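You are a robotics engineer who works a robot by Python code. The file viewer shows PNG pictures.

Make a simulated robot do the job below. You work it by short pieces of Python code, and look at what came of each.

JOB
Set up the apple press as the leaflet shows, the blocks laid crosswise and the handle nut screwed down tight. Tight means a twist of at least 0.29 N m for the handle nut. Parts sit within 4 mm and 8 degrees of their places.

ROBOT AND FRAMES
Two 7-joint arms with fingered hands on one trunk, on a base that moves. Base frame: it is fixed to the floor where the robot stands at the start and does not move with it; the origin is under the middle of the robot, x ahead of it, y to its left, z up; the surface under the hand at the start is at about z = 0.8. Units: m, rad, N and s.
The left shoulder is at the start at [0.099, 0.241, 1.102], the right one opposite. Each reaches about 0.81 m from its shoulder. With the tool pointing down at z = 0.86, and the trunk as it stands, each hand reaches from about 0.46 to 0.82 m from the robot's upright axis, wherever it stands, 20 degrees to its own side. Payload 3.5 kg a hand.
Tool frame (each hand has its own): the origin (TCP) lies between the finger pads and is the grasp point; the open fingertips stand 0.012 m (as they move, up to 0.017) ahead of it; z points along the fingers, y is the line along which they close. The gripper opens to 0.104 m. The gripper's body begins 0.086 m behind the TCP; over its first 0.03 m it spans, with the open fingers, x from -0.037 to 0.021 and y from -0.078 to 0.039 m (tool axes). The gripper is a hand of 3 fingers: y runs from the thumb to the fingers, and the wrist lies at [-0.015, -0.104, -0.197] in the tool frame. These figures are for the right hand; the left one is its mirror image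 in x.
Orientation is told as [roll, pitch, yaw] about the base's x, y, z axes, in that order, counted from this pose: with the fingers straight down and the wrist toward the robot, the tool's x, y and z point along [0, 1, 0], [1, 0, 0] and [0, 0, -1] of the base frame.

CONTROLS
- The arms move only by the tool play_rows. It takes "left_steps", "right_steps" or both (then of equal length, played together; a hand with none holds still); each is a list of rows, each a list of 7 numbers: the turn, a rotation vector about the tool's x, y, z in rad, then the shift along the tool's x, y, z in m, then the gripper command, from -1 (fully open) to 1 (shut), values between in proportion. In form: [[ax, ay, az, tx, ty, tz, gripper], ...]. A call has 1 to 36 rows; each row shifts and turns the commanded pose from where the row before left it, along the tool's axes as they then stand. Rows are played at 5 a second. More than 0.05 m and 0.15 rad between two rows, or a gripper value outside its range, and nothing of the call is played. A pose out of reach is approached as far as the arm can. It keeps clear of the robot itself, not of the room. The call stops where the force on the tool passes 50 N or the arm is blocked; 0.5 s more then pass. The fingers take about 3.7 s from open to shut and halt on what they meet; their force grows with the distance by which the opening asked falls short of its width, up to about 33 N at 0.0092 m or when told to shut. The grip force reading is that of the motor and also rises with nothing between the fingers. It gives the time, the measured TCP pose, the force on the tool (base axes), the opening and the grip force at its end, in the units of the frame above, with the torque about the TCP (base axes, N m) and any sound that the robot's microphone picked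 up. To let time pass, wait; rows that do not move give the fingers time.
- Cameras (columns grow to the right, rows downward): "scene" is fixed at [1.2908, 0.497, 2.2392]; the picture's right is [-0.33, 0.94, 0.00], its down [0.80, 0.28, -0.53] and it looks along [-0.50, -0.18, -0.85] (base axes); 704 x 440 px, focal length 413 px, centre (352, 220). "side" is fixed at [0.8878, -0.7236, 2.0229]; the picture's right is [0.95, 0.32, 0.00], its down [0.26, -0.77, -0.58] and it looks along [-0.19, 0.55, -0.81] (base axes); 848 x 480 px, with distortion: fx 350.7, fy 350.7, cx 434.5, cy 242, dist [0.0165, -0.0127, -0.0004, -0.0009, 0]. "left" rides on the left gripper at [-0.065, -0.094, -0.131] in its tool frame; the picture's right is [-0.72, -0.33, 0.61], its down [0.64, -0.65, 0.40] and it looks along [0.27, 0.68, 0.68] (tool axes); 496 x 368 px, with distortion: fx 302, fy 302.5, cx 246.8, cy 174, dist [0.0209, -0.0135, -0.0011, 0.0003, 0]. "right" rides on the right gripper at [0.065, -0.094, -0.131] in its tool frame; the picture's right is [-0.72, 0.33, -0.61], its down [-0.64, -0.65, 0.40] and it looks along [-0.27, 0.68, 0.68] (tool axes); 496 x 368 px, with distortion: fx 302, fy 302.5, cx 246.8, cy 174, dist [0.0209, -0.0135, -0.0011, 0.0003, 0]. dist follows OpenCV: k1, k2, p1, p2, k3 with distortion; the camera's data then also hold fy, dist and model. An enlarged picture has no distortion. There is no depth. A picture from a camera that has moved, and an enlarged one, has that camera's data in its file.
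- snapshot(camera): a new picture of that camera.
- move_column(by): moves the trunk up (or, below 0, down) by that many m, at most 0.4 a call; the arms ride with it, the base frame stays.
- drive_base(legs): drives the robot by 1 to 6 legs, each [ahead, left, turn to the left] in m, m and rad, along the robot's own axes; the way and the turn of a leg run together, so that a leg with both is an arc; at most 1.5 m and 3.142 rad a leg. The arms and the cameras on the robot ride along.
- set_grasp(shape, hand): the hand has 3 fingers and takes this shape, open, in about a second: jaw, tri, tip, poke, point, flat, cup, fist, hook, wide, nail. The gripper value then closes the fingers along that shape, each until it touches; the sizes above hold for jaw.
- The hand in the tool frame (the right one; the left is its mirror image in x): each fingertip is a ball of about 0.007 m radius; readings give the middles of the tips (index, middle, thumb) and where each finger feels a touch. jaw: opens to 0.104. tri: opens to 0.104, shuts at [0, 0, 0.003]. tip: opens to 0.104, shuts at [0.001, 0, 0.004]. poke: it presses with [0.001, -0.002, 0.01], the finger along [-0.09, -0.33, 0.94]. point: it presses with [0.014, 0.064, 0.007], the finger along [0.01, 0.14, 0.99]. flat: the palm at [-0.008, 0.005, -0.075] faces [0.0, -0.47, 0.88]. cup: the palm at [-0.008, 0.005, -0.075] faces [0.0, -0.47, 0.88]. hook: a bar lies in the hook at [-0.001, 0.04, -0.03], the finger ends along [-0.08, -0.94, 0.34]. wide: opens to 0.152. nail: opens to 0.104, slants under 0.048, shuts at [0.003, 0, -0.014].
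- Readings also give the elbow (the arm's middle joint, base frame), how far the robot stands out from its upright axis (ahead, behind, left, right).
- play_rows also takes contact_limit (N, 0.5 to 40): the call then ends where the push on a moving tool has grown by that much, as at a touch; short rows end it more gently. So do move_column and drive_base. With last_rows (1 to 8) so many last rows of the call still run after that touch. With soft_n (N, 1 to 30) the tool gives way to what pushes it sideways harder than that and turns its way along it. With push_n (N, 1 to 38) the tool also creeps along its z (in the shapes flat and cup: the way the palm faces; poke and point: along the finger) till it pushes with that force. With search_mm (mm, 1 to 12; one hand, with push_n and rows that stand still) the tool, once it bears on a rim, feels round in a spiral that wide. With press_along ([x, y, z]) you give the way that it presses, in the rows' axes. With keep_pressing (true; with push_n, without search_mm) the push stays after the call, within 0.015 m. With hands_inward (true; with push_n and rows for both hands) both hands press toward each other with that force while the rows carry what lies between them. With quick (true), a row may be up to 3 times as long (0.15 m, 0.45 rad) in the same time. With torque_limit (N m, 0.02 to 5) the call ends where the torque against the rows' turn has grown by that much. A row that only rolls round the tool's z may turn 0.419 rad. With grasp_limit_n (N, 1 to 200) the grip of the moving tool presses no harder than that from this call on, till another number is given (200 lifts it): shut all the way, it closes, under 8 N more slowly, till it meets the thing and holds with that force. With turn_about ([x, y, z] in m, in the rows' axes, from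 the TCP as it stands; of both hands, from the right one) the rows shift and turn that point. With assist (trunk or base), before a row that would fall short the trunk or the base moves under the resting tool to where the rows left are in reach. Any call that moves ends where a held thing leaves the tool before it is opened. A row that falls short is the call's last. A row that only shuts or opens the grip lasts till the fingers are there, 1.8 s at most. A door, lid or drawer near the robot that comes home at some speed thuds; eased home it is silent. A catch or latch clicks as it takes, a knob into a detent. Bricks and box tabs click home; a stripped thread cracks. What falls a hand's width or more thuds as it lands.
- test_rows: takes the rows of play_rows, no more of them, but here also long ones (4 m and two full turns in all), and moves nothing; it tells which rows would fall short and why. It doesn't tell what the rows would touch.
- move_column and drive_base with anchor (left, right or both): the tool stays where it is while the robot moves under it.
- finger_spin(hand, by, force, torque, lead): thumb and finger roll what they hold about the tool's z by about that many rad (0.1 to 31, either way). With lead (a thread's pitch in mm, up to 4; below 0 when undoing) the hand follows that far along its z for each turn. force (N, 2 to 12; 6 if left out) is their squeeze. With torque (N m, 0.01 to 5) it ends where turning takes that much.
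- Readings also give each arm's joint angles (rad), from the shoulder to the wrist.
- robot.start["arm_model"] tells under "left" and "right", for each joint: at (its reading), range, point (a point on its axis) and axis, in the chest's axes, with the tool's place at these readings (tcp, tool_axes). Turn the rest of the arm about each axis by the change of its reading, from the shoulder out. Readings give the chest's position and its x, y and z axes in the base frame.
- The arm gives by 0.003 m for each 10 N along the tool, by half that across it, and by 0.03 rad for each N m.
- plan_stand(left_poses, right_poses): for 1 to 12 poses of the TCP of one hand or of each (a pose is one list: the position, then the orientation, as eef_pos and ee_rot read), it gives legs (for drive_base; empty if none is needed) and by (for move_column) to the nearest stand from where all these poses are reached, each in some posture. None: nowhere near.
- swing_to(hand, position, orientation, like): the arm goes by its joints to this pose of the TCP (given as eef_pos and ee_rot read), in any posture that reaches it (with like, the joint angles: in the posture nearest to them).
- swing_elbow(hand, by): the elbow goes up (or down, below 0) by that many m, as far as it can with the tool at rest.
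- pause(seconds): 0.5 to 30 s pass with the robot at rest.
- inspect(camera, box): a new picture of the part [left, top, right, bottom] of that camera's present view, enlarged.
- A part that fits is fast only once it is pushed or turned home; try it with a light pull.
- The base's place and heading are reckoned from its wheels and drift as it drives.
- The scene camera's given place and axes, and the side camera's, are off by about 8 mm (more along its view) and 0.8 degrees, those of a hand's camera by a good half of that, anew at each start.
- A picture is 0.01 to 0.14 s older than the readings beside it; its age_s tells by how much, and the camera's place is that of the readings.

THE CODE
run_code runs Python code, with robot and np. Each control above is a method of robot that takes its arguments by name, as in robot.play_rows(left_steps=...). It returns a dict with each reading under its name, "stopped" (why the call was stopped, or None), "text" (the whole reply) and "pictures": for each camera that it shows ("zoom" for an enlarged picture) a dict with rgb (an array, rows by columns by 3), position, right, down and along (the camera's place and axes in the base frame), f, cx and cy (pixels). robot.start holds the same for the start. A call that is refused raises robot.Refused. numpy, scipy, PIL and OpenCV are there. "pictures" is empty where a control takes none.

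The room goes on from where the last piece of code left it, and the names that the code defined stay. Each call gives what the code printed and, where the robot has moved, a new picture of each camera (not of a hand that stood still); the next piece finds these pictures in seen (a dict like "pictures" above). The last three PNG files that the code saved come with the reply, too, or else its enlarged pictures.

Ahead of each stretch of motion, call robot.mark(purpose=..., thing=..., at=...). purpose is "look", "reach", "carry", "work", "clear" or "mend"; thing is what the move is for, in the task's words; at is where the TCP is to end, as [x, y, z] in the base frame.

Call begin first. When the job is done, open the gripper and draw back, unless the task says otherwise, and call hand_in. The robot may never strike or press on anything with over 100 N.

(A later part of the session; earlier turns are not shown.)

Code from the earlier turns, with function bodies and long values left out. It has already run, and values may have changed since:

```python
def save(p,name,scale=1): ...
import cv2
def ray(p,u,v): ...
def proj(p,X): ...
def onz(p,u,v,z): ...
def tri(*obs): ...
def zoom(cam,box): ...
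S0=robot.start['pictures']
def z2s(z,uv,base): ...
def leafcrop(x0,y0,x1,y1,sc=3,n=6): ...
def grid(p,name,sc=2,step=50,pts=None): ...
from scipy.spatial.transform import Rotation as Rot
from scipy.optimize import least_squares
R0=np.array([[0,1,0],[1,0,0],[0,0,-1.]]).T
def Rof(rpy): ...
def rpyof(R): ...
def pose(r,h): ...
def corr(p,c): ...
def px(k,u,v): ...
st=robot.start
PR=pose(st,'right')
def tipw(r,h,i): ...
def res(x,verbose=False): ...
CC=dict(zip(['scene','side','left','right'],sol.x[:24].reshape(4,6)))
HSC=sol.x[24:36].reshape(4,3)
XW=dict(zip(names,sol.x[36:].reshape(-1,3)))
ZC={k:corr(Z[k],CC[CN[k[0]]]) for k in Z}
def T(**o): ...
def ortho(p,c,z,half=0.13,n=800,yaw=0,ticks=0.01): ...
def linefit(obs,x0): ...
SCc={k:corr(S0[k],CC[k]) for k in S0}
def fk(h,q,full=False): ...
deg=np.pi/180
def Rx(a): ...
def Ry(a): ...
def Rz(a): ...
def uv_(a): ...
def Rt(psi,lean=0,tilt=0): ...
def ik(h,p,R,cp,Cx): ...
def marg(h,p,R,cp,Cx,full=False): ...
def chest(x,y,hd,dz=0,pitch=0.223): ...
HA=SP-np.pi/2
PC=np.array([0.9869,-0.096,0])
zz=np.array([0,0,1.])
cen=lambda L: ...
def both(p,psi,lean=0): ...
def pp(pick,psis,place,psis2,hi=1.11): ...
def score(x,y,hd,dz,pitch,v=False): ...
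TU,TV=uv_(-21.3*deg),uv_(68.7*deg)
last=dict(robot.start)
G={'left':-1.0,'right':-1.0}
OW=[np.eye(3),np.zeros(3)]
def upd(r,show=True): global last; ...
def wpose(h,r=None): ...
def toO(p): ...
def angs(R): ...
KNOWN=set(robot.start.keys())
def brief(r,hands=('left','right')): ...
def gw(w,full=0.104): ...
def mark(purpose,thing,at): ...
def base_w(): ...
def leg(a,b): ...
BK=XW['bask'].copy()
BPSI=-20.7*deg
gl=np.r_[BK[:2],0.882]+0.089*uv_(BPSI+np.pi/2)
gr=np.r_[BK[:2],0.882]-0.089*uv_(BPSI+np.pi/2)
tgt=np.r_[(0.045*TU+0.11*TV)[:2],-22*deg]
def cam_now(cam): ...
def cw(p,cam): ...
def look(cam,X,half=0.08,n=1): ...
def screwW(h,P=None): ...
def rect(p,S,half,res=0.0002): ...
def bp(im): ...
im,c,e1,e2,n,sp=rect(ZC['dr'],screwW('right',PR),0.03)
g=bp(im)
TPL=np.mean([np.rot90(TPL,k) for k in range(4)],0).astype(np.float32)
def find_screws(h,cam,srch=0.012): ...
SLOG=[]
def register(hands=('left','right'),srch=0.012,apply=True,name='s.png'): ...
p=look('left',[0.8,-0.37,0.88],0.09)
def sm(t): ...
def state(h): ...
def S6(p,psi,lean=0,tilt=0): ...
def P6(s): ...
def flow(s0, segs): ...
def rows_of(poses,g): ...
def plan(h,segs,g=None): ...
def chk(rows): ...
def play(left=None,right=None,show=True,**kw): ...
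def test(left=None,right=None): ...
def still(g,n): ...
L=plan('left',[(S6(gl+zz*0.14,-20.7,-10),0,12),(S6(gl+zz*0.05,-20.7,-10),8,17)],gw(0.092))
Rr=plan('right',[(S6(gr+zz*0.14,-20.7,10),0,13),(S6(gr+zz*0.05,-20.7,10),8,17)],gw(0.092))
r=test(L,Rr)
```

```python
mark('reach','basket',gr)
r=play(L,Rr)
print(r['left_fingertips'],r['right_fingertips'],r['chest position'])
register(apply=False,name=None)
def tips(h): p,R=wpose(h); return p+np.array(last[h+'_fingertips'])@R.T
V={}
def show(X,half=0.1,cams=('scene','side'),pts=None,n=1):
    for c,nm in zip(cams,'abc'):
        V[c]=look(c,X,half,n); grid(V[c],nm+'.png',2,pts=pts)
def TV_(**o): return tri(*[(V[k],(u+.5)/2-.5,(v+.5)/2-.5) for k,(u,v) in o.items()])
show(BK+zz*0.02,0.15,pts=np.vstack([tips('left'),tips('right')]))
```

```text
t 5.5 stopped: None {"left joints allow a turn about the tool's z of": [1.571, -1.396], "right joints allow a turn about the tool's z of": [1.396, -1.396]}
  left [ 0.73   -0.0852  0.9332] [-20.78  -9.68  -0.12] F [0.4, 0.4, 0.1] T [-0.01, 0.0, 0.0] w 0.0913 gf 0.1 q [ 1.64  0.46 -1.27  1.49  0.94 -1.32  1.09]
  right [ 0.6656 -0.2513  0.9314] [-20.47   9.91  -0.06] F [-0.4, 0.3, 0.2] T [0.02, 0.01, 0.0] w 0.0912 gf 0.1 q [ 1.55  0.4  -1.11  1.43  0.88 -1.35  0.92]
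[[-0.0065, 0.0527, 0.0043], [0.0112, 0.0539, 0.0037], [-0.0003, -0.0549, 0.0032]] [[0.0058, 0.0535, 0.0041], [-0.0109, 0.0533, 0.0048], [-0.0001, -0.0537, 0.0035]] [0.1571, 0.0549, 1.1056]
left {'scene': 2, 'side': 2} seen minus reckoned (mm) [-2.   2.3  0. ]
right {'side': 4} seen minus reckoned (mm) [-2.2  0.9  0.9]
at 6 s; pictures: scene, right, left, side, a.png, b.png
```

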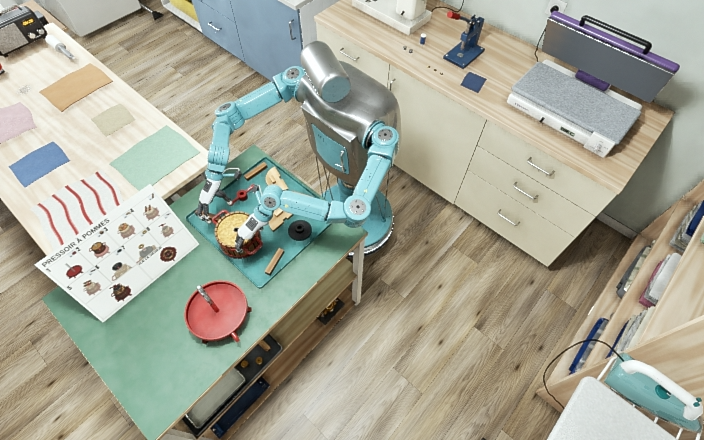

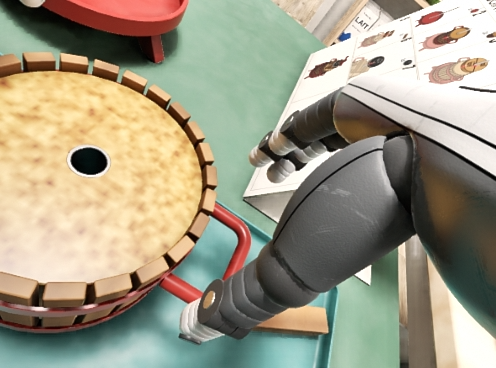

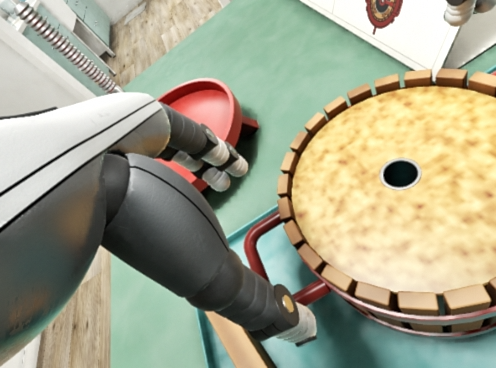

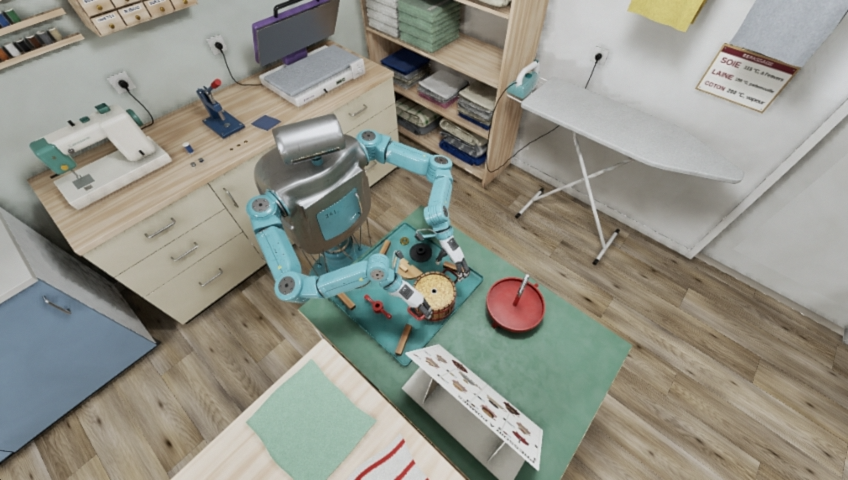

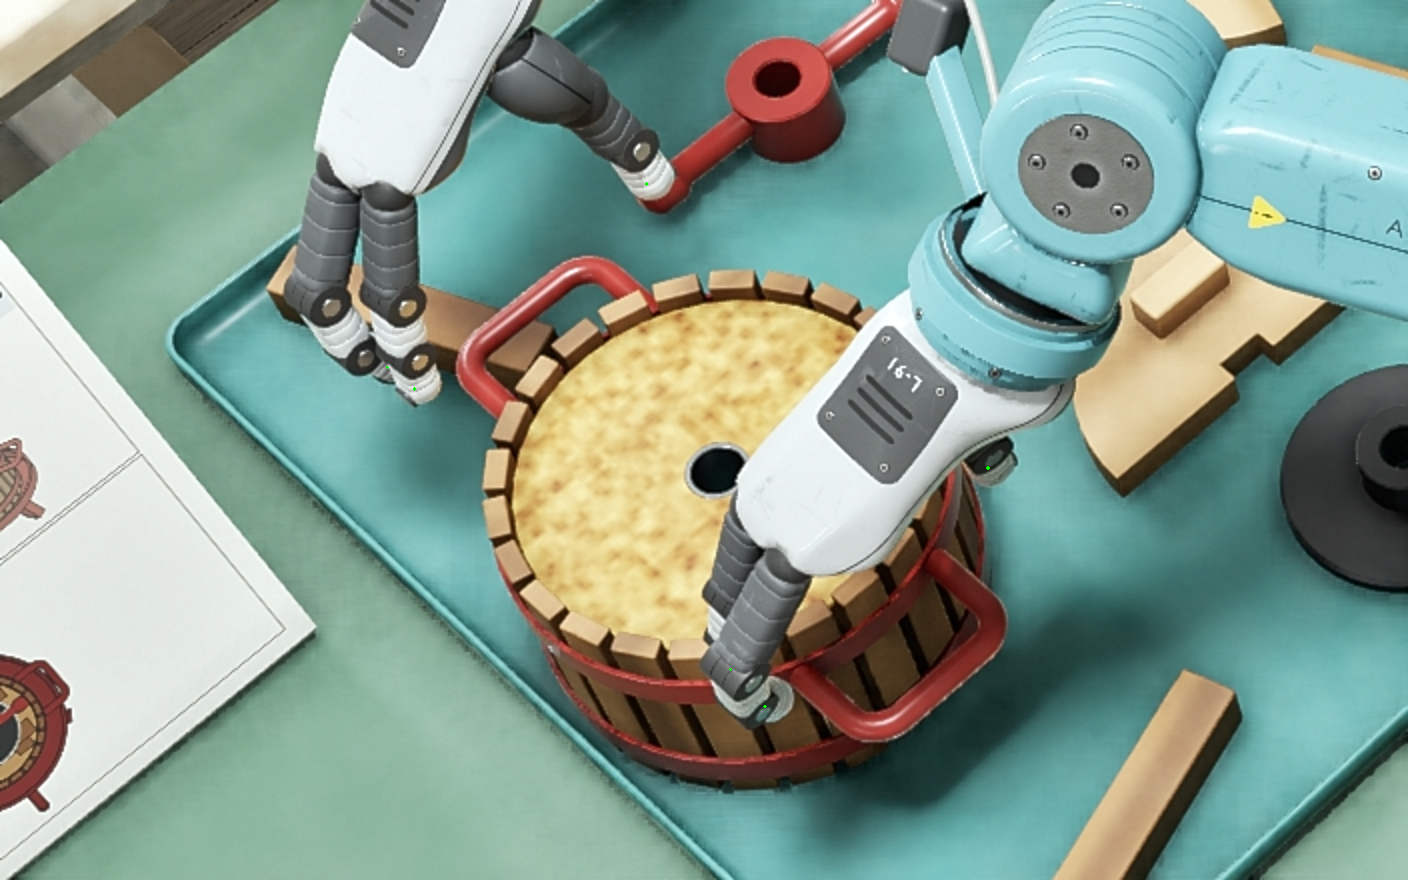

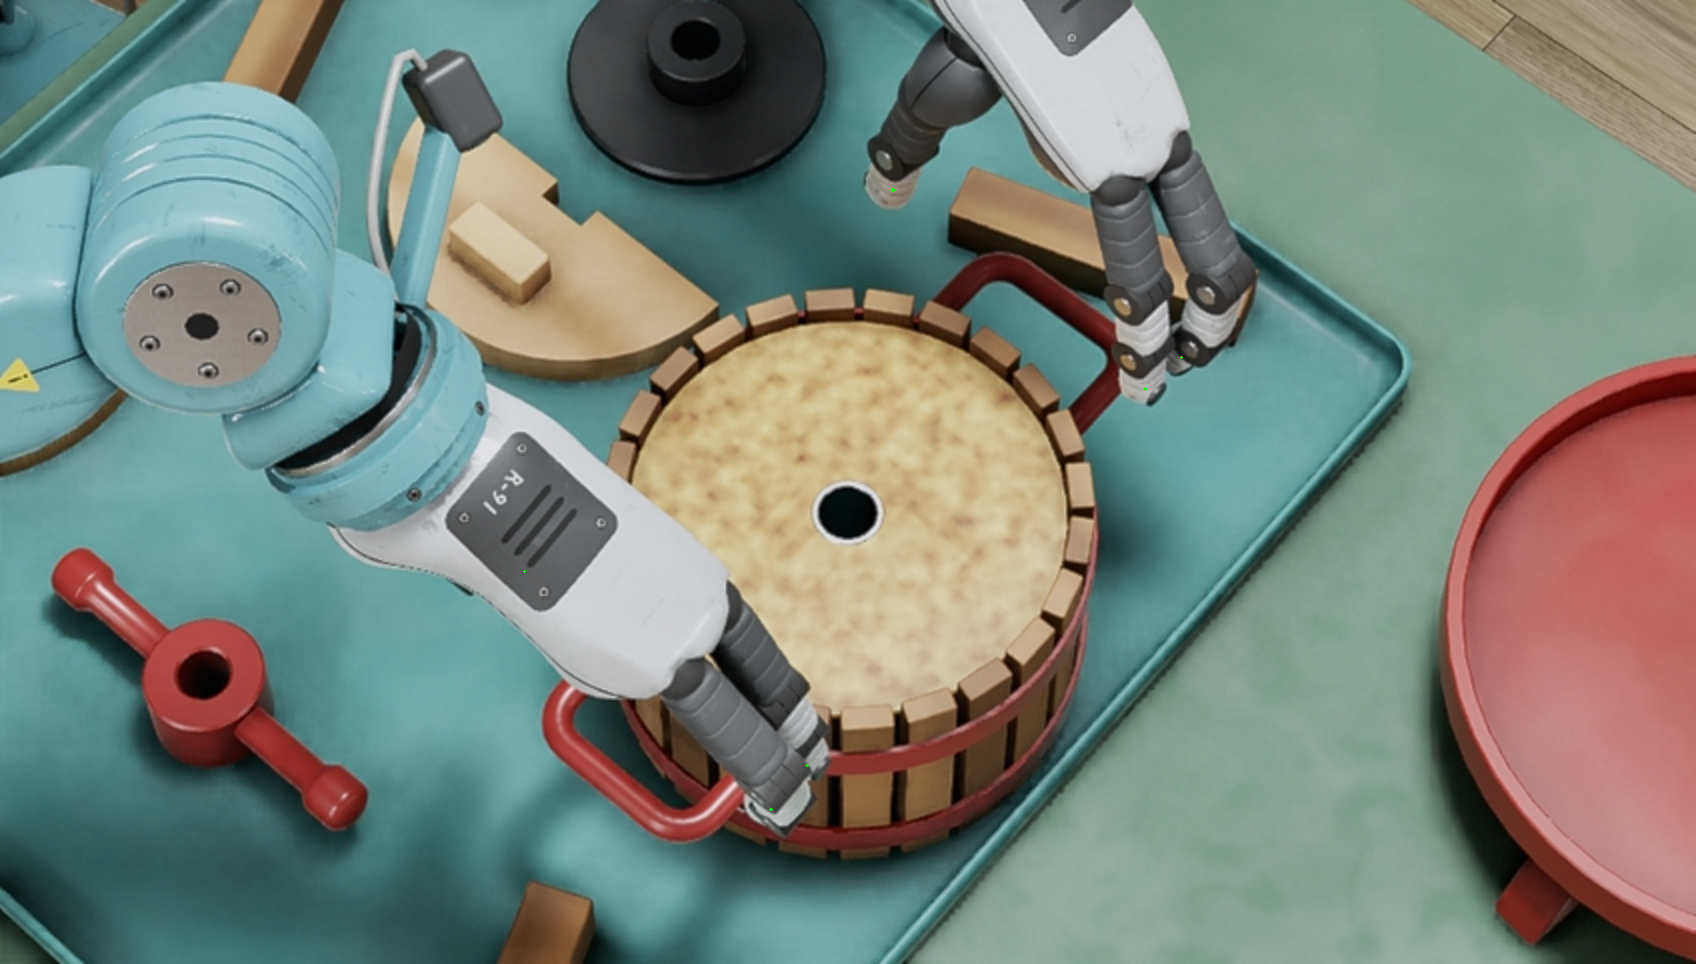

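```python
for h,uv in(('left',(400.5,174)),('right',(88.5,161))):
    p=cw(seen[h],h);print(h,proj(p,BK),onz(p,*uv,BK[2])-BK, 'cam in tool',pose(last,h)[1].T@(seen[h]['position']-pose(last,h)[0]), pose(st,h)[1].T@(S0[h]['position']-pose(st,h)[0]))
print(last['robot x, y, heading'])
register(name='s.png')
for h,uv in(('left',(400.5,174)),('right',(88.5,161))):
    p=cw(seen[h],h);print(h,proj(p,BK),onz(p,*uv,BK[2])-BK)
print(robot.snapshot(camera='left').keys())
p=look('left',PC+zz*1.02,0.05);grid(p,'a.png',3,pts=[PC+zz*z for z in np.arange(0.968,1.06,0.01)])
```

```text
left [[404.4093 175.1236]] [0.0022 0.0003 0.    ] cam in tool [-0.0637 -0.095  -0.1305] [-0.0657 -0.0958 -0.1305]
right [[ 86.2811 162.0399]] [ 0.0011 -0.0009  0.    ] cam in tool [ 0.0653 -0.0943 -0.1297] [ 0.0656 -0.0937 -0.1301]
[0.082, 0.0854, -0.404]
left {'scene': 2, 'side': 2} seen minus reckoned (mm) [-2.   2.3  0. ]
right {'side': 4} seen minus reckoned (mm) [-2.2  0.9  0.9]
applied [-0.0024  0.0018 -0.0007 -0.001 ] rms mm 0.2645703561650091
left [[402.2281 170.5195]] [-0.0005  0.0025  0.    ]
right [[ 91.186  159.0402]] [-0.0018  0.0009  0.    ]
dict_keys(['stopped', 'text', 'taken', 'pictures'])
at 6 s; pictures: s.png, a.png
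```

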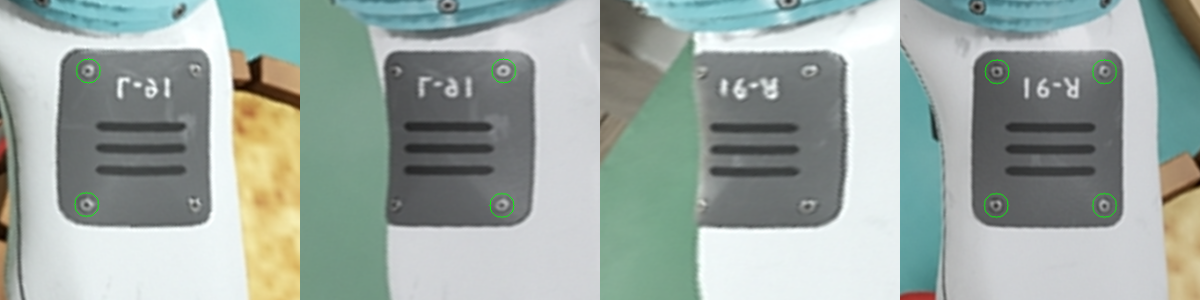

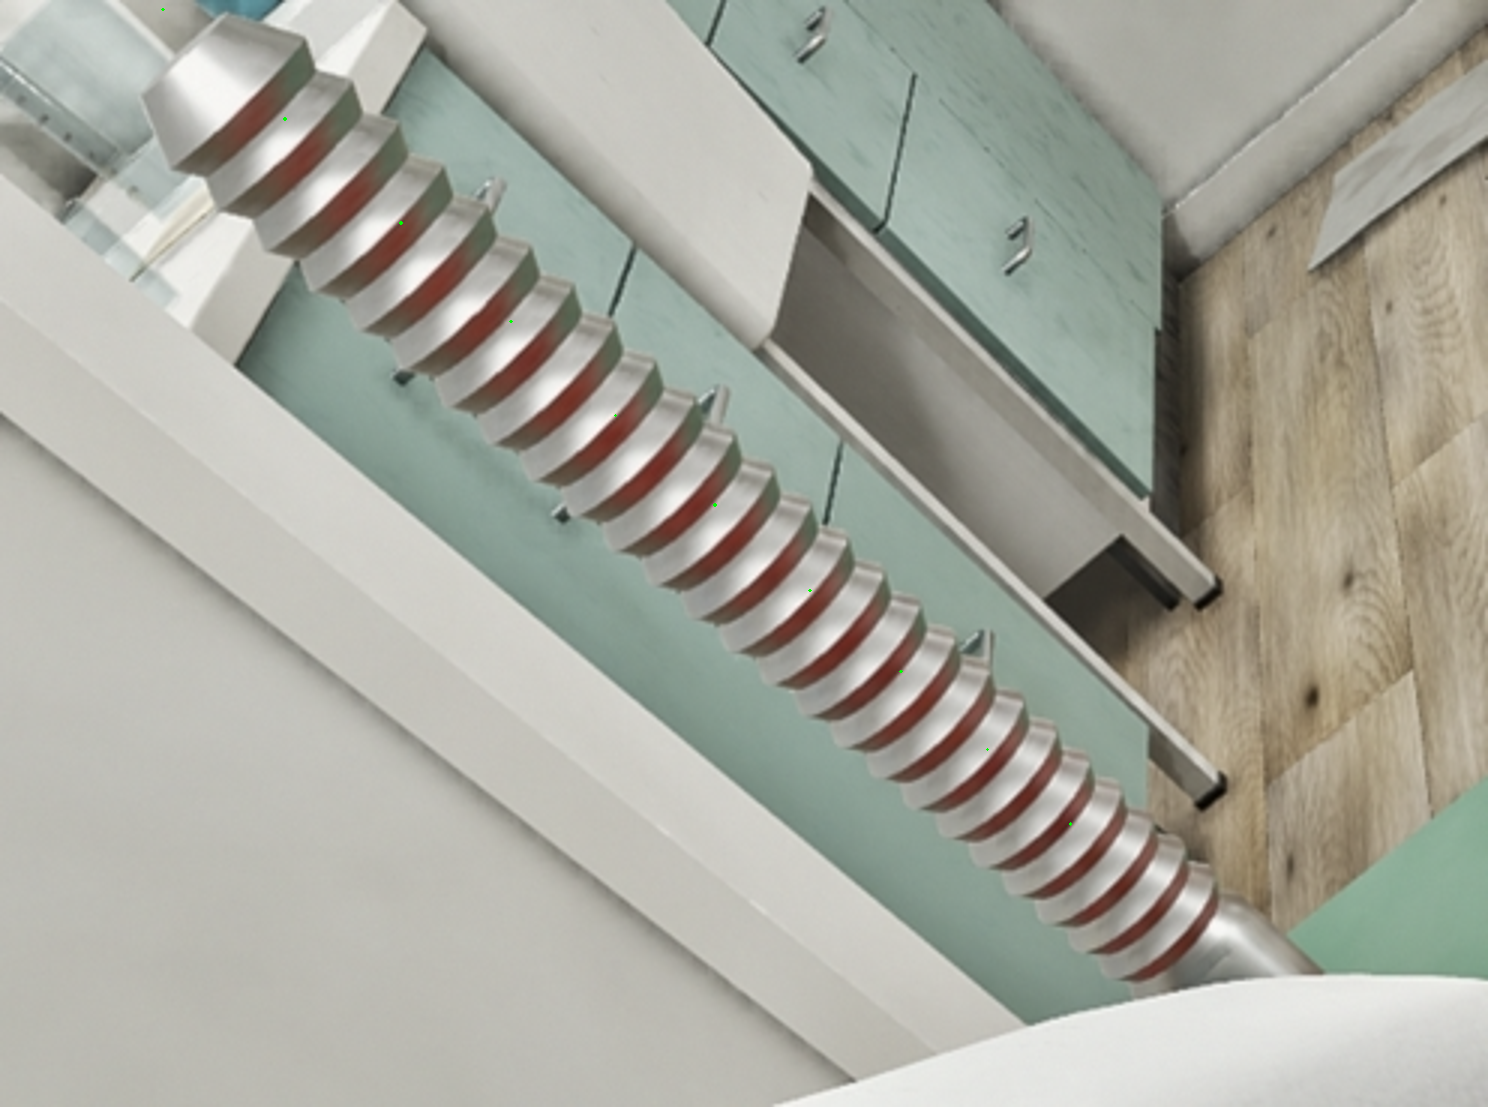

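```python
def camraw(h):
    p=robot.snapshot(camera=h)['pictures'][h];B=np.array([p['right'],p['down'],p['along']]).T;U,_,Vt=np.linalg.svd(B)
    return np.array(p['position']),U@Vt
PLOG=[]
def logp():
    for h in('left','right'):
        c,B=camraw(h);p,R=pose(last,h);Cx=np.array(last['chest axes']).T
        f=np.array(last['chest position'])+Cx@fk(h,last[h+'_joint angles'])[0]
        PLOG.append((h,p,R,c,B,f));print(h,'cam',c,'tcp',p,'fk',f,'cam in tool',R.T@(c-p))
logp()
OW[1]=OW[1]+np.array([0.0007,-0.0006,0.0003])
L=plan('left',[(S6(gl,-20.7,-10),0,6)]);Rr=plan('right',[(S6(gr,-20.7,10),0,6)])
print('cmd',gl-wpose('left')[0],gr-wpose('right')[0])
r=play(L,Rr)
logp()
if r['stopped'] is None and max(np.linalg.norm(r['left_contact_force']),np.linalg.norm(r['right_contact_force']))<3:
    r=play(still(1,1),still(1,1)); print(r['text'])
show(BK,0.15,pts=np.vstack([tips('left'),tips('right')]))
```

```text
left cam [ 0.6253 -0.09    1.0719] tcp [ 0.7289 -0.0856  0.9327] fk [ 0.7286 -0.084   0.9313] cam in tool [-0.0637 -0.095  -0.1305]
right cam [ 0.5908 -0.1793  1.0698] tcp [ 0.6646 -0.2517  0.9309] fk [ 0.6643 -0.2518  0.9298] cam in tool [ 0.0653 -0.0943 -0.1297]
cmd [ 0.0006  0.0007 -0.0507] [ 0.0022  0.0002 -0.0489]
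t 7.1 stopped: None {"left joints allow a turn about the tool's z of": [1.571, -1.396], "right joints allow a turn about the tool's z of": [1.396, -1.396]}
  left [ 0.7285 -0.0839  0.8813] [-20.76  -9.97   0.35] F [0.4, 0.4, 0.2] T [0.02, 0.01, 0.01] w 0.0913 gf 0.1 q [ 1.55  0.46 -1.3   1.47  0.87 -1.24  1.11]
  right [ 0.6653 -0.2492  0.8829] [-21.05   9.97   0.  ] F [-0.2, 0.0, 1.0] T [0.01, 0.0, 0.0] w 0.0912 gf 0.1 q [ 1.46  0.4  -1.14  1.41  0.81 -1.27  0.94]
left cam [ 0.6271 -0.0917  1.0202] tcp [ 0.7291 -0.0855  0.8813] fk [ 0.7299 -0.0843  0.8802] cam in tool [-0.0652 -0.094  -0.129 ]
right cam [ 0.5945 -0.1771  1.021 ] tcp [ 0.6661 -0.2509  0.8829] fk [ 0.6668 -0.2502  0.8801] cam in tool [ 0.0665 -0.0933 -0.1285]
t 9.9 stopped: None {'left_mean force': [-0.62, 0.47, 0.01], 'left_touch': [[-0.0063, 0.0357, 0.0008], [0.0105, 0.0341, -0.0017], [-0.0004, -0.0335, -0.0006]], 'right_mean force': [-0.42, -0.04, -0.18], 'right_touch': [[0.0069, 0.0337, 0.0014], [-0.0105, 0.0313, 0.0001], [0.0011, -0.0351, -0.0001]], "left joints allow a turn about the tool's z of": [1.571, -1.396], "right joints allow a turn about the tool's z of": [1.396, -1.396]}
  left [ 0.7299 -0.0837  0.8785] [-20.61 -10.31   0.52] F [-0.6, 1.3, -1.7] T [-0.03, 0.09, 0.03] w 0.0532 gf 33.3 q [ 1.56  0.47 -1.32  1.48  0.88 -1.22  1.12]
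  right [ 0.6654 -0.2479  0.8792] [-21.31   9.91   0.52] F [0.1, -1.3, -2.2] T [0.1, 0.19, -0.12] w 0.0533 gf 32.9 q [ 1.46  0.39 -1.14  1.41  0.82 -1.27  0.94]
t: 9.9
left_eef_pos: [0.7305, -0.0853, 0.8785]
left_ee_rot: [-0.18, 0.009, -0.36]
left_contact_force: [-0.6, 1.3, -1.7]
left_mean force: [-0.62, 0.47, 0.01]
left_ft_torque: [-0.03, 0.09, 0.03]
left_grip_width: 0.0532
left_gripper_force: 33.3
left_shape: jaw
left_fingertips: [[-0.0062, 0.0392, 0.0038], [0.0121, 0.0363, 0.0041], [-0.0005, -0.0367, 0.0034]]
left_touch: [[-0.0063, 0.0357, 0.0008], [0.0105, 0.0341, -0.0017], [-0.0004, -0.0335, -0.0006]]
left_joint angles: [1.56, 0.471, -1.316, 1.477, 0.88, -1.223, 1.119]
left_elbow: [0.5661, 0.2618, 1.045]
right_eef_pos: [0.6662, -0.2496, 0.8792]
right_ee_rot: [0.173, 0.009, -0.369]
right_contact_force: [0.1, -1.3, -2.2]
right_mean force: [-0.42, -0.04, -0.18]
right_ft_torque: [0.1, 0.19, -0.12]
right_grip_width: 0.0533
right_gripper_force: 32.9
right_shape: jaw
right_fingertips: [[0.0066, 0.0378, 0.0038], [-0.0096, 0.0338, 0.0043], [-0.0003, -0.0398, 0.0032]]
right_touch: [[0.0069, 0.0337, 0.0014], [-0.0105, 0.0313, 0.0001], [0.0011, -0.0351, -0.0001]]
right_joint angles: [1.463, 0.394, -1.14, 1.407, 0.815, -1.272, 0.944]
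right_elbow: [0.3004, -0.3663, 1.0217]
left joints allow a turn about the tool's z of: [1.571, -1.396]
right joints allow a turn about the tool's z of: [1.396, -1.396]
trunk travel left (down, up): [-0.2, 0.554]
robot x, y, heading: [0.082, 0.0854, -0.404]
stands out: [0.737, 0.24, 0.424, 0.408]
chest position: [0.1573, 0.054, 1.1061]
chest axes: [[0.8978, -0.3803, -0.2221], [0.3901, 0.9208, 0.0001], [0.2045, -0.0867, 0.975]]
at 10 s; pictures: scene, right, left, side, a.png, b.png
```

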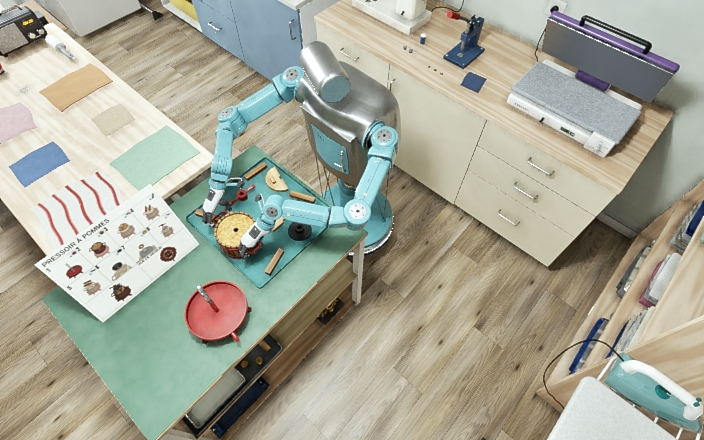

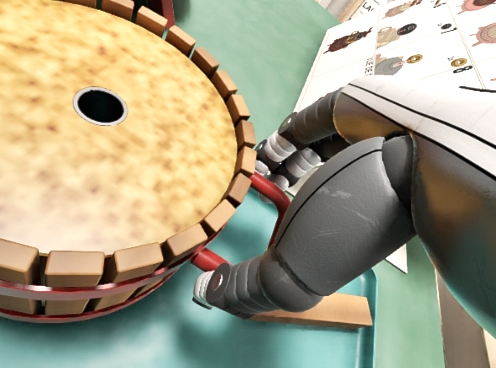

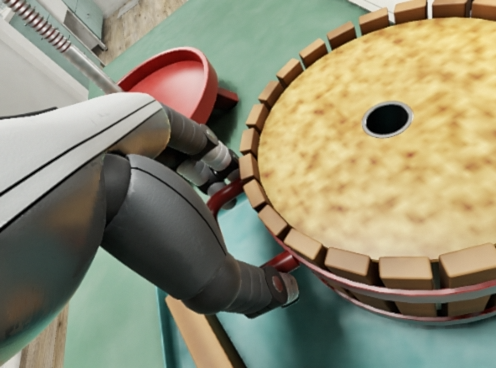

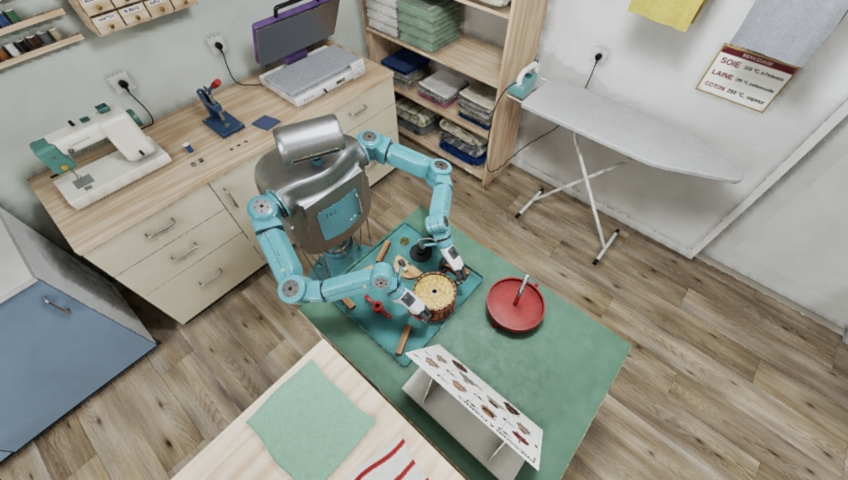

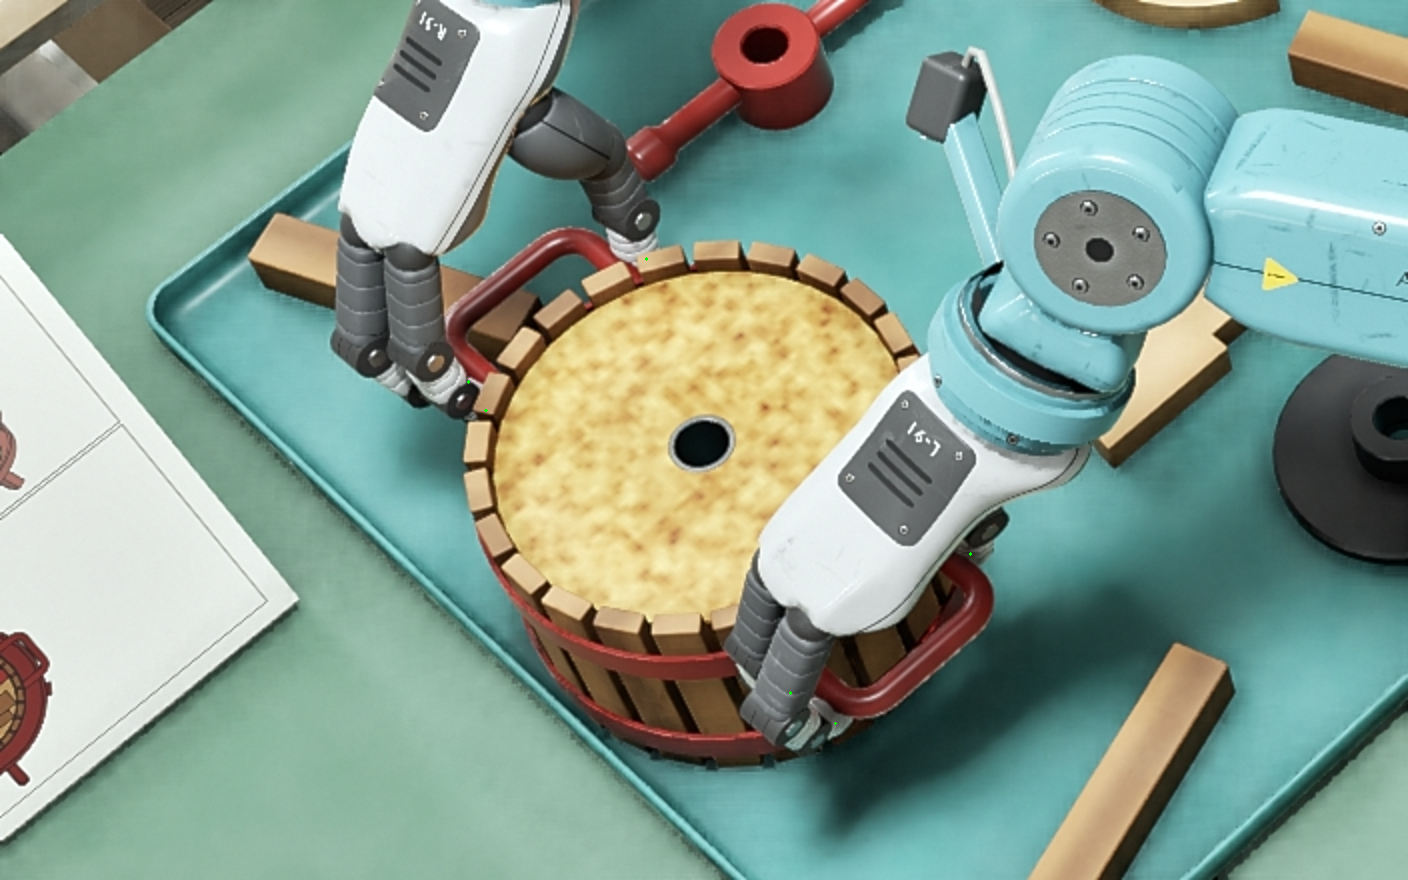

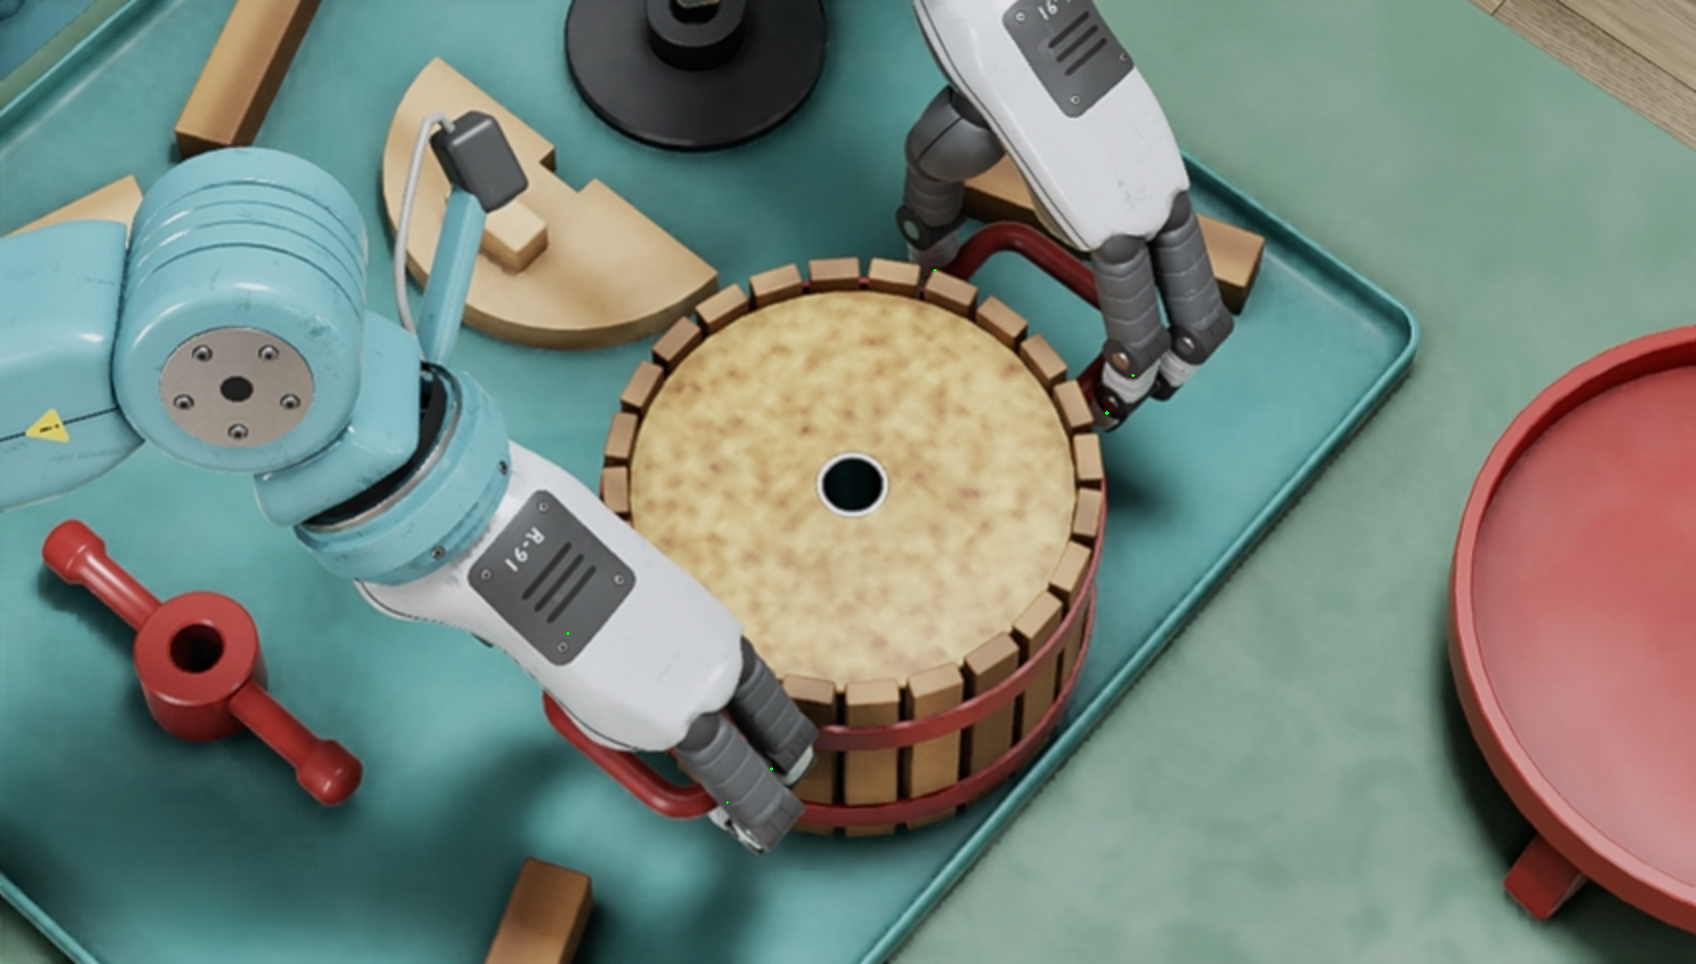

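```python
def two(c0,segs,g=None):
    # segs: (delta [dx,dy,dz,dpsi,rx,ry] from now, a, b), rigid motion about c0
    tr=flow(np.zeros(6),[(np.array(list(d)+[0]*(6-len(d)),float),a,b) for d,a,b in segs]);out=[]
    for h in('left','right'):
        p,R=wpose(h);ps=[]
        for s in tr:
            Q=Rot.from_rotvec([s[4],s[5],0]).as_matrix()@Rz(s[3]);ps.append((c0+s[:3]+Q@(p-c0),Q@R))
        out.append(rows_of(ps,G[h] if g is None else g))
    return out
def hole_px(p,uv):
    g=p['rgb'].astype(float).mean(2);m=(g<70).astype(np.uint8)
    n,lab,stt,cen_=cv2.connectedComponentsWithStats(m)
    ok=[i for i in range(1,n) if stt[i,4]>100];i=min(ok,key=lambda i:np.linalg.norm(cen_[i]-uv));return cen_[i]
H0={h:hole_px(seen[h],uv) for h,uv in(('left',(387,119)),('right',(100,105)))};print(H0)
BREL={h:wpose(h)[1].T@(BK-wpose(h)[0]) for h in('left','right')}
GRAB={h:seen[h] for h in('left','right')}
mark('carry','basket',PC-0.089*uv_(HA)+zz*0.922)
L,Rr=two(BK,[([0,0,0.03],0,6),([0,0,0.07],4,9)])
r=play(L+still(1,2),Rr+still(1,2))
for h in('left','right'): print(hole_px(robot.snapshot(camera=h)['pictures'][h],H0[h]))
```

```text
{'left': array([386.6789, 119.0158]), 'right': array([100.2472, 105.9991])}
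t 12.1 stopped: None {'left_mean force': [0.7, 2.12, -7.8], 'left_touch': [[-0.008, 0.0381, -0.0107], [0.0098, 0.0365, -0.0119], [-0.001, -0.0299, 0.0004]], 'right_mean force': [-0.35, -1.8, -8.26], 'right_touch': [[0.0076, 0.0366, -0.0091], [-0.0098, 0.0363, -0.0122], [-0.0003, -0.0306, -0.0002]], "left joints allow a turn about the tool's z of": [1.571, -1.396], "right joints allow a turn about the tool's z of": [1.396, -1.396]}
  left [ 0.7283 -0.0845  0.9515] [-20.32 -10.43   0.23] F [0.7, 2.5, -8.1] T [-0.05, 0.0, 0.2] w 0.0448 gf 32.9 q [ 1.67  0.46 -1.25  1.48  0.97 -1.35  1.08]
  right [ 0.6665 -0.2507  0.9523] [-21.16  10.26   0.29] F [-0.6, -2.5, -8.4] T [0.06, 0.18, -0.17] w 0.0445 gf 32.9 q [ 1.59  0.38 -1.1   1.4   0.91 -1.38  0.92]
[386.2299 111.8874]
[102.4486  98.5594]
at 12 s; pictures: scene, right, left, side
```

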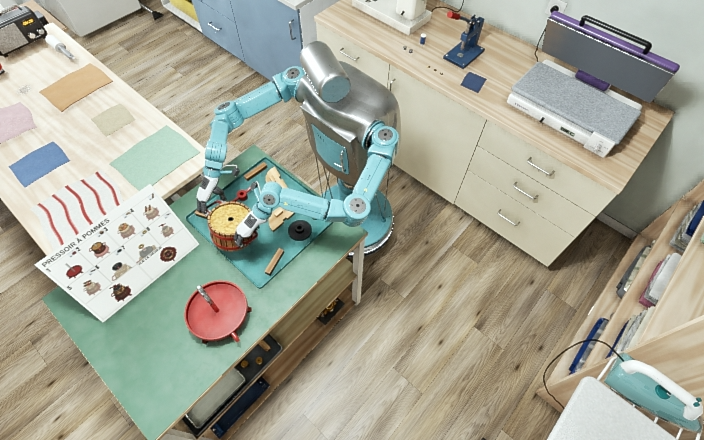

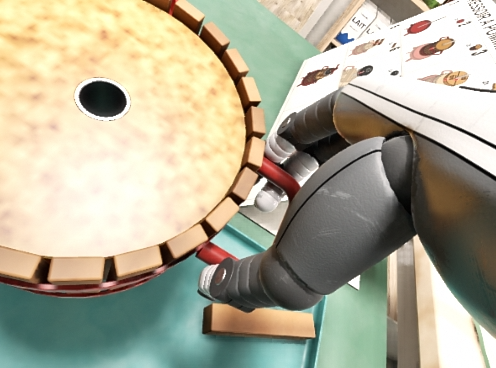

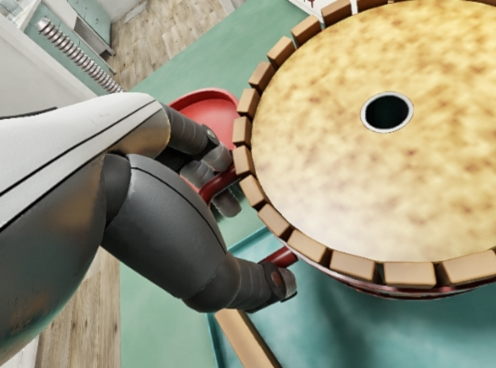

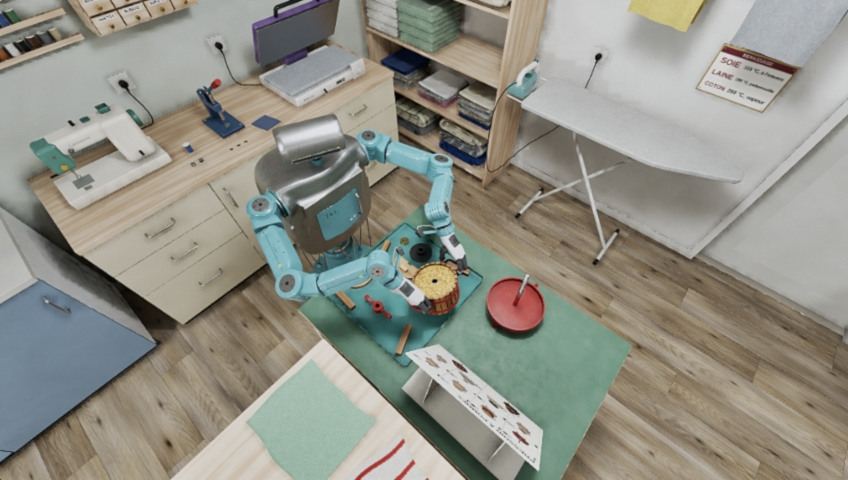

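```python
print(last['left_fingertips'],last['right_fingertips'])
from scipy.ndimage import map_coordinates
def plane_img(p,c,R,half=0.08,res=0.0004):
    n=int(round(half/res));s=np.arange(-n,n+1)*res;U,W=np.meshgrid(s,-s)
    uv=proj(p,(c+U[...,None]*R[:,0]+W[...,None]*R[:,1]).reshape(-1,3)).reshape(2*n+1,2*n+1,2).astype(np.float32)
    return cv2.remap(p['rgb'],uv[...,0],uv[...,1],cv2.INTER_CUBIC)
def bp2(im): g=im[...,1:].mean(2).astype(np.float32);return cv2.GaussianBlur(g,(0,0),1.5)-cv2.GaussianBlur(g,(0,0),7)
RB0=Rz(BPSI)
REF={'scene':bp2(plane_img(ZC['sk'],BK,RB0)),'side':bp2(plane_img(ZC['dk'],BK,RB0))}
def basket_pose(c,R,cams=('scene','side'),name='a.png'):
    ps={k:look(k,c,0.1,2) for k in cams}
    for it,sr in enumerate((35,10,4)):
        obs=[]
        for k,p in ps.items():
            cur=bp2(plane_img(p,c,R));ref=REF.get(k,REF['side'])
            for a in range(-125,126,25):
                for b in range(-125,126,25):
                    if a*a+b*b>135**2: continue
                    x,y=200+a,200+b;t=ref[y-20:y+21,x-20:x+21];w=cur[y-20-sr:y+21+sr,x-20-sr:x+21+sr]
                    m=cv2.matchTemplate(w,t,cv2.TM_CCOEFF_NORMED);iy,ix=np.unravel_index(m.argmax(),m.shape)
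                    if m.max()<0.7 or min(ix,iy)==0 or max(ix,iy)==2*sr: continue
                    A=m[iy,ix-1:ix+2];B=m[iy-1:iy+2,ix]
                    dx=ix-sr+0.5*(A[0]-A[2])/(A[0]-2*A[1]+A[2]);dy=iy-sr+0.5*(B[0]-B[2])/(B[0]-2*B[1]+B[2])
                    X=c+R@np.array([a+dx,-(b+dy),0])*0.0004;d=X-p['position']
                    obs.append((np.array([a,-b,0])*0.0004,p['position'],d/np.linalg.norm(d),k))
        P=np.array([o[0] for o in obs]);O=np.array([o[1] for o in obs]);D=np.array([o[2] for o in obs])
        f=lambda x:np.cross(D,c+x[:3]+P@(Rot.from_rotvec(x[3:]).as_matrix()@R).T-O).ravel()/0.0002
        s=least_squares(f,np.zeros(6),loss='soft_l1',x_scale=[.001]*3+[.02]*3)
        c=c+s.x[:3];R=Rot.from_rotvec(s.x[3:]).as_matrix()@R
    ks=[o[3] for o in obs]
    print('basket top',c,'yaw,pitch,roll',Rot.from_matrix(R).as_euler('ZYX')/deg,'bottom',c-0.09*R[:,2],{k:ks.count(k) for k in ps},'rms mm',np.sqrt(np.mean(s.fun**2))*0.2)
    if name: save(np.hstack([plane_img(p,c,R,0.12) for p in ps.values()]),name)
    return c,R
bc,bR=basket_pose(BK+zz*0.074,RB0@Ry(-4*deg))
save(np.hstack([zoom('left',[160,110,360,330])['rgb'],zoom('right',[136,110,336,330])['rgb']]),'b.png',1.6)
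```

```text
[[-0.0056, 0.0347, 0.003], [0.0104, 0.0274, 0.0018], [0.0005, -0.0332, 0.0032]] [[0.0076, 0.0344, 0.0021], [-0.0104, 0.0249, 0.0032], [-0.0003, -0.0346, 0.0031]]
basket top [ 0.6995 -0.1676  0.9764] yaw,pitch,roll [-20.1154 -10.4002  -0.1036] bottom [ 0.7147 -0.1734  0.8878] {'scene': 84, 'side': 95} rms mm 0.10215841363474741
at 12 s; pictures: a.png, b.png
```

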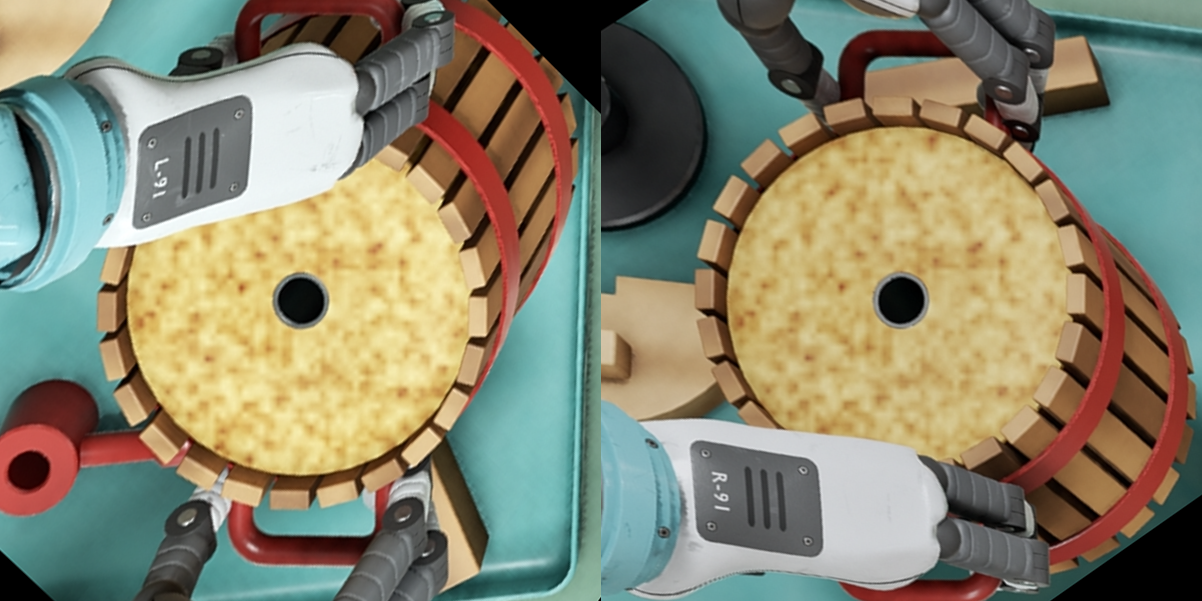

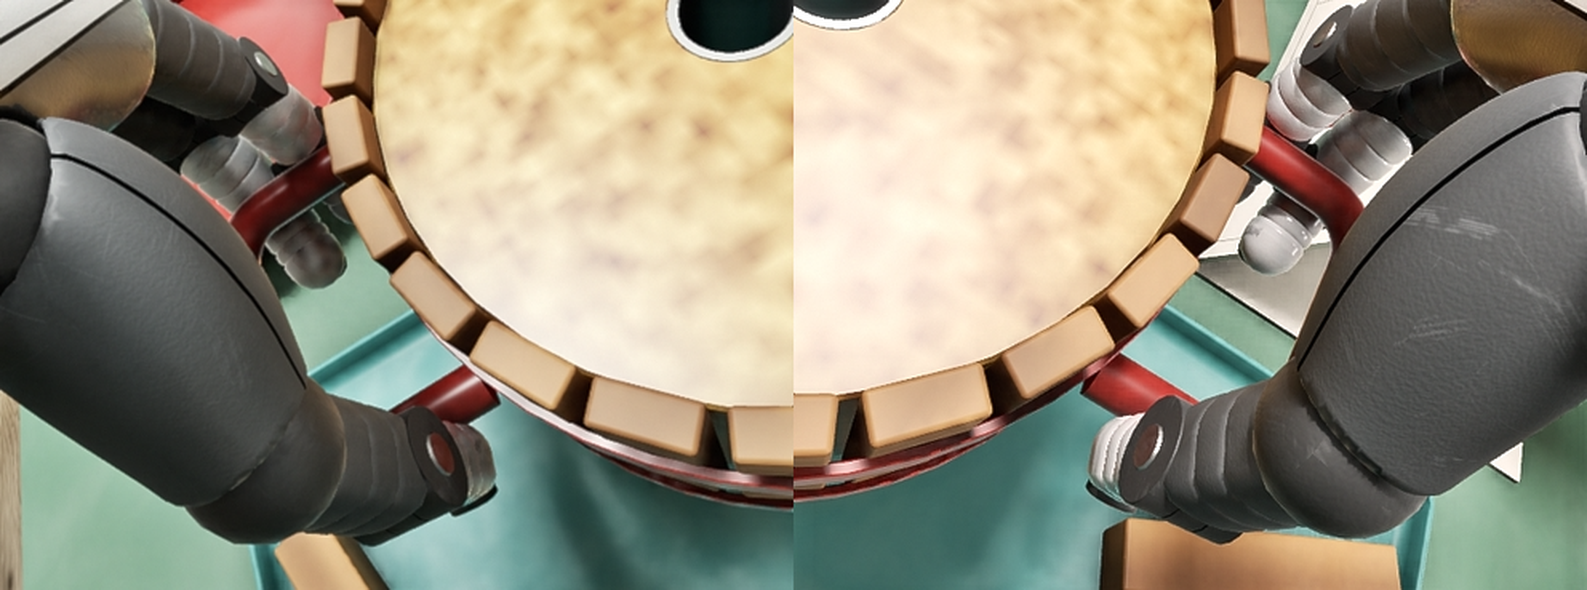

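```python
bw=base_w();c0=(wpose('left')[0]+wpose('right')[0])/2
tg=np.r_[bw[:2],0]+0.55*uv_(bw[2]-2*deg)+zz*(c0[2]+0.10)
dpsi=(bw[2]-44*deg)-(-20.1*deg)
ax=np.cross(Rz(dpsi)@bR[:,2],zz);ax=ax/np.linalg.norm(ax)*np.arcsin(np.linalg.norm(ax))
# level about the handle line first, carried round with the turn
def two2(c0,d,dpsi,lev,tt,tp,tl,N):
    out=[]
    for h in('left','right'):
        p,R=wpose(h);ps=[]
        for k in range(N+1):
            f=lambda t:sm((k-t[0])/(t[1]-t[0]))
            Q=Rz(dpsi*f(tp))@Rot.from_rotvec(lev*f(tl)).as_matrix();ps.append((c0+d*f(tt)+Q@(p-c0),Q@R))
        out.append(rows_of(ps,G[h]));print(h,marg(h,*ps[-1],*chest(*base_w(),DZ,PITCH),True))
    return out
DZ=0;PITCH=0.223
lev=np.cross(bR[:,2],zz);lev=lev/np.linalg.norm(lev)*np.arcsin(np.linalg.norm(lev))
L,Rr=two2(c0,tg-c0,dpsi,lev,(0,18),(2,20),(0,9),20)
r=test(L,Rr)
if 'every row is in reach' in r:
    r=play(L,Rr)
    for h in('left','right'): print(hole_px(robot.snapshot(camera=h)['pictures'][h],H0[h]))
    bc,bR=basket_pose(tg+Rz(dpsi)@Rot.from_rotvec(lev).as_matrix()@(bc-c0),Rz(dpsi)@Rot.from_rotvec(lev).as_matrix()@bR)
```

```text
left (np.float64(0.5276849633532814), array([ 1.9741,  0.2609, -1.3114,  1.0227,  1.7036, -1.4533,  0.103 ]), np.float64(0.5340262530538932))
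right (np.float64(0.45210814287389045), array([ 2.515 ,  0.4126, -1.8508,  1.9088,  1.737 , -1.5501,  2.2514]), np.float64(0.3827008585885919))
L (20, np.float64(0.068), np.float64(0.01))
R (20, np.float64(0.068), np.float64(0.0175))
every row is in reach
left fingertips at the last pose, as now bent (base frame): [[0.667, -0.146, 1.042], [0.68, -0.132, 1.042], [0.647, -0.081, 1.054]]
right fingertips at the last pose, as now bent (base frame): [[0.516, -0.209, 1.043], [0.497, -0.208, 1.042], [0.484, -0.149, 1.055]]
t 16.6 stopped: None {'left_touch': [[-0.0064, 0.0395, -0.0119], [0.0113, 0.0381, -0.013], [-0.0001, -0.0293, 0.0]], 'right_touch': [[0.007, 0.0357, -0.0098], [-0.01, 0.0355, -0.0128], [0.0001, -0.0315, 0.0002]], "left joints allow a turn about the tool's z of": [0.524, -1.571], "right joints allow a turn about the tool's z of": [1.571, -4.712]}
  left [ 0.6594 -0.1108  1.0533] [-65.85 -10.14  10.65] F [-3.0, -2.9, -7.6] T [-0.04, -0.07, 0.14] w 0.0448 gf 32.6 q [ 1.87  0.22 -1.08  1.03  1.5  -1.58  0.11]
  right [ 0.4973 -0.1789  1.0538] [-69.65  10.14  10.71] F [2.2, 2.5, -8.4] T [0.08, 0.06, 0.08] w 0.0431 gf 32.2 q [ 2.19  0.45 -1.47  1.92  1.54 -1.87  2.27]
[383.1387 108.971 ]
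[103.4524  99.5403]
basket top [ 0.582  -0.1507  1.0767] yaw,pitch,roll [-67.0541  -0.4172  -0.5736] bottom [ 0.5814 -0.1516  0.9867] {'scene': 16, 'side': 97} rms mm 0.06842132070531681
at 17 s; pictures: scene, right, left, side, a.png
```

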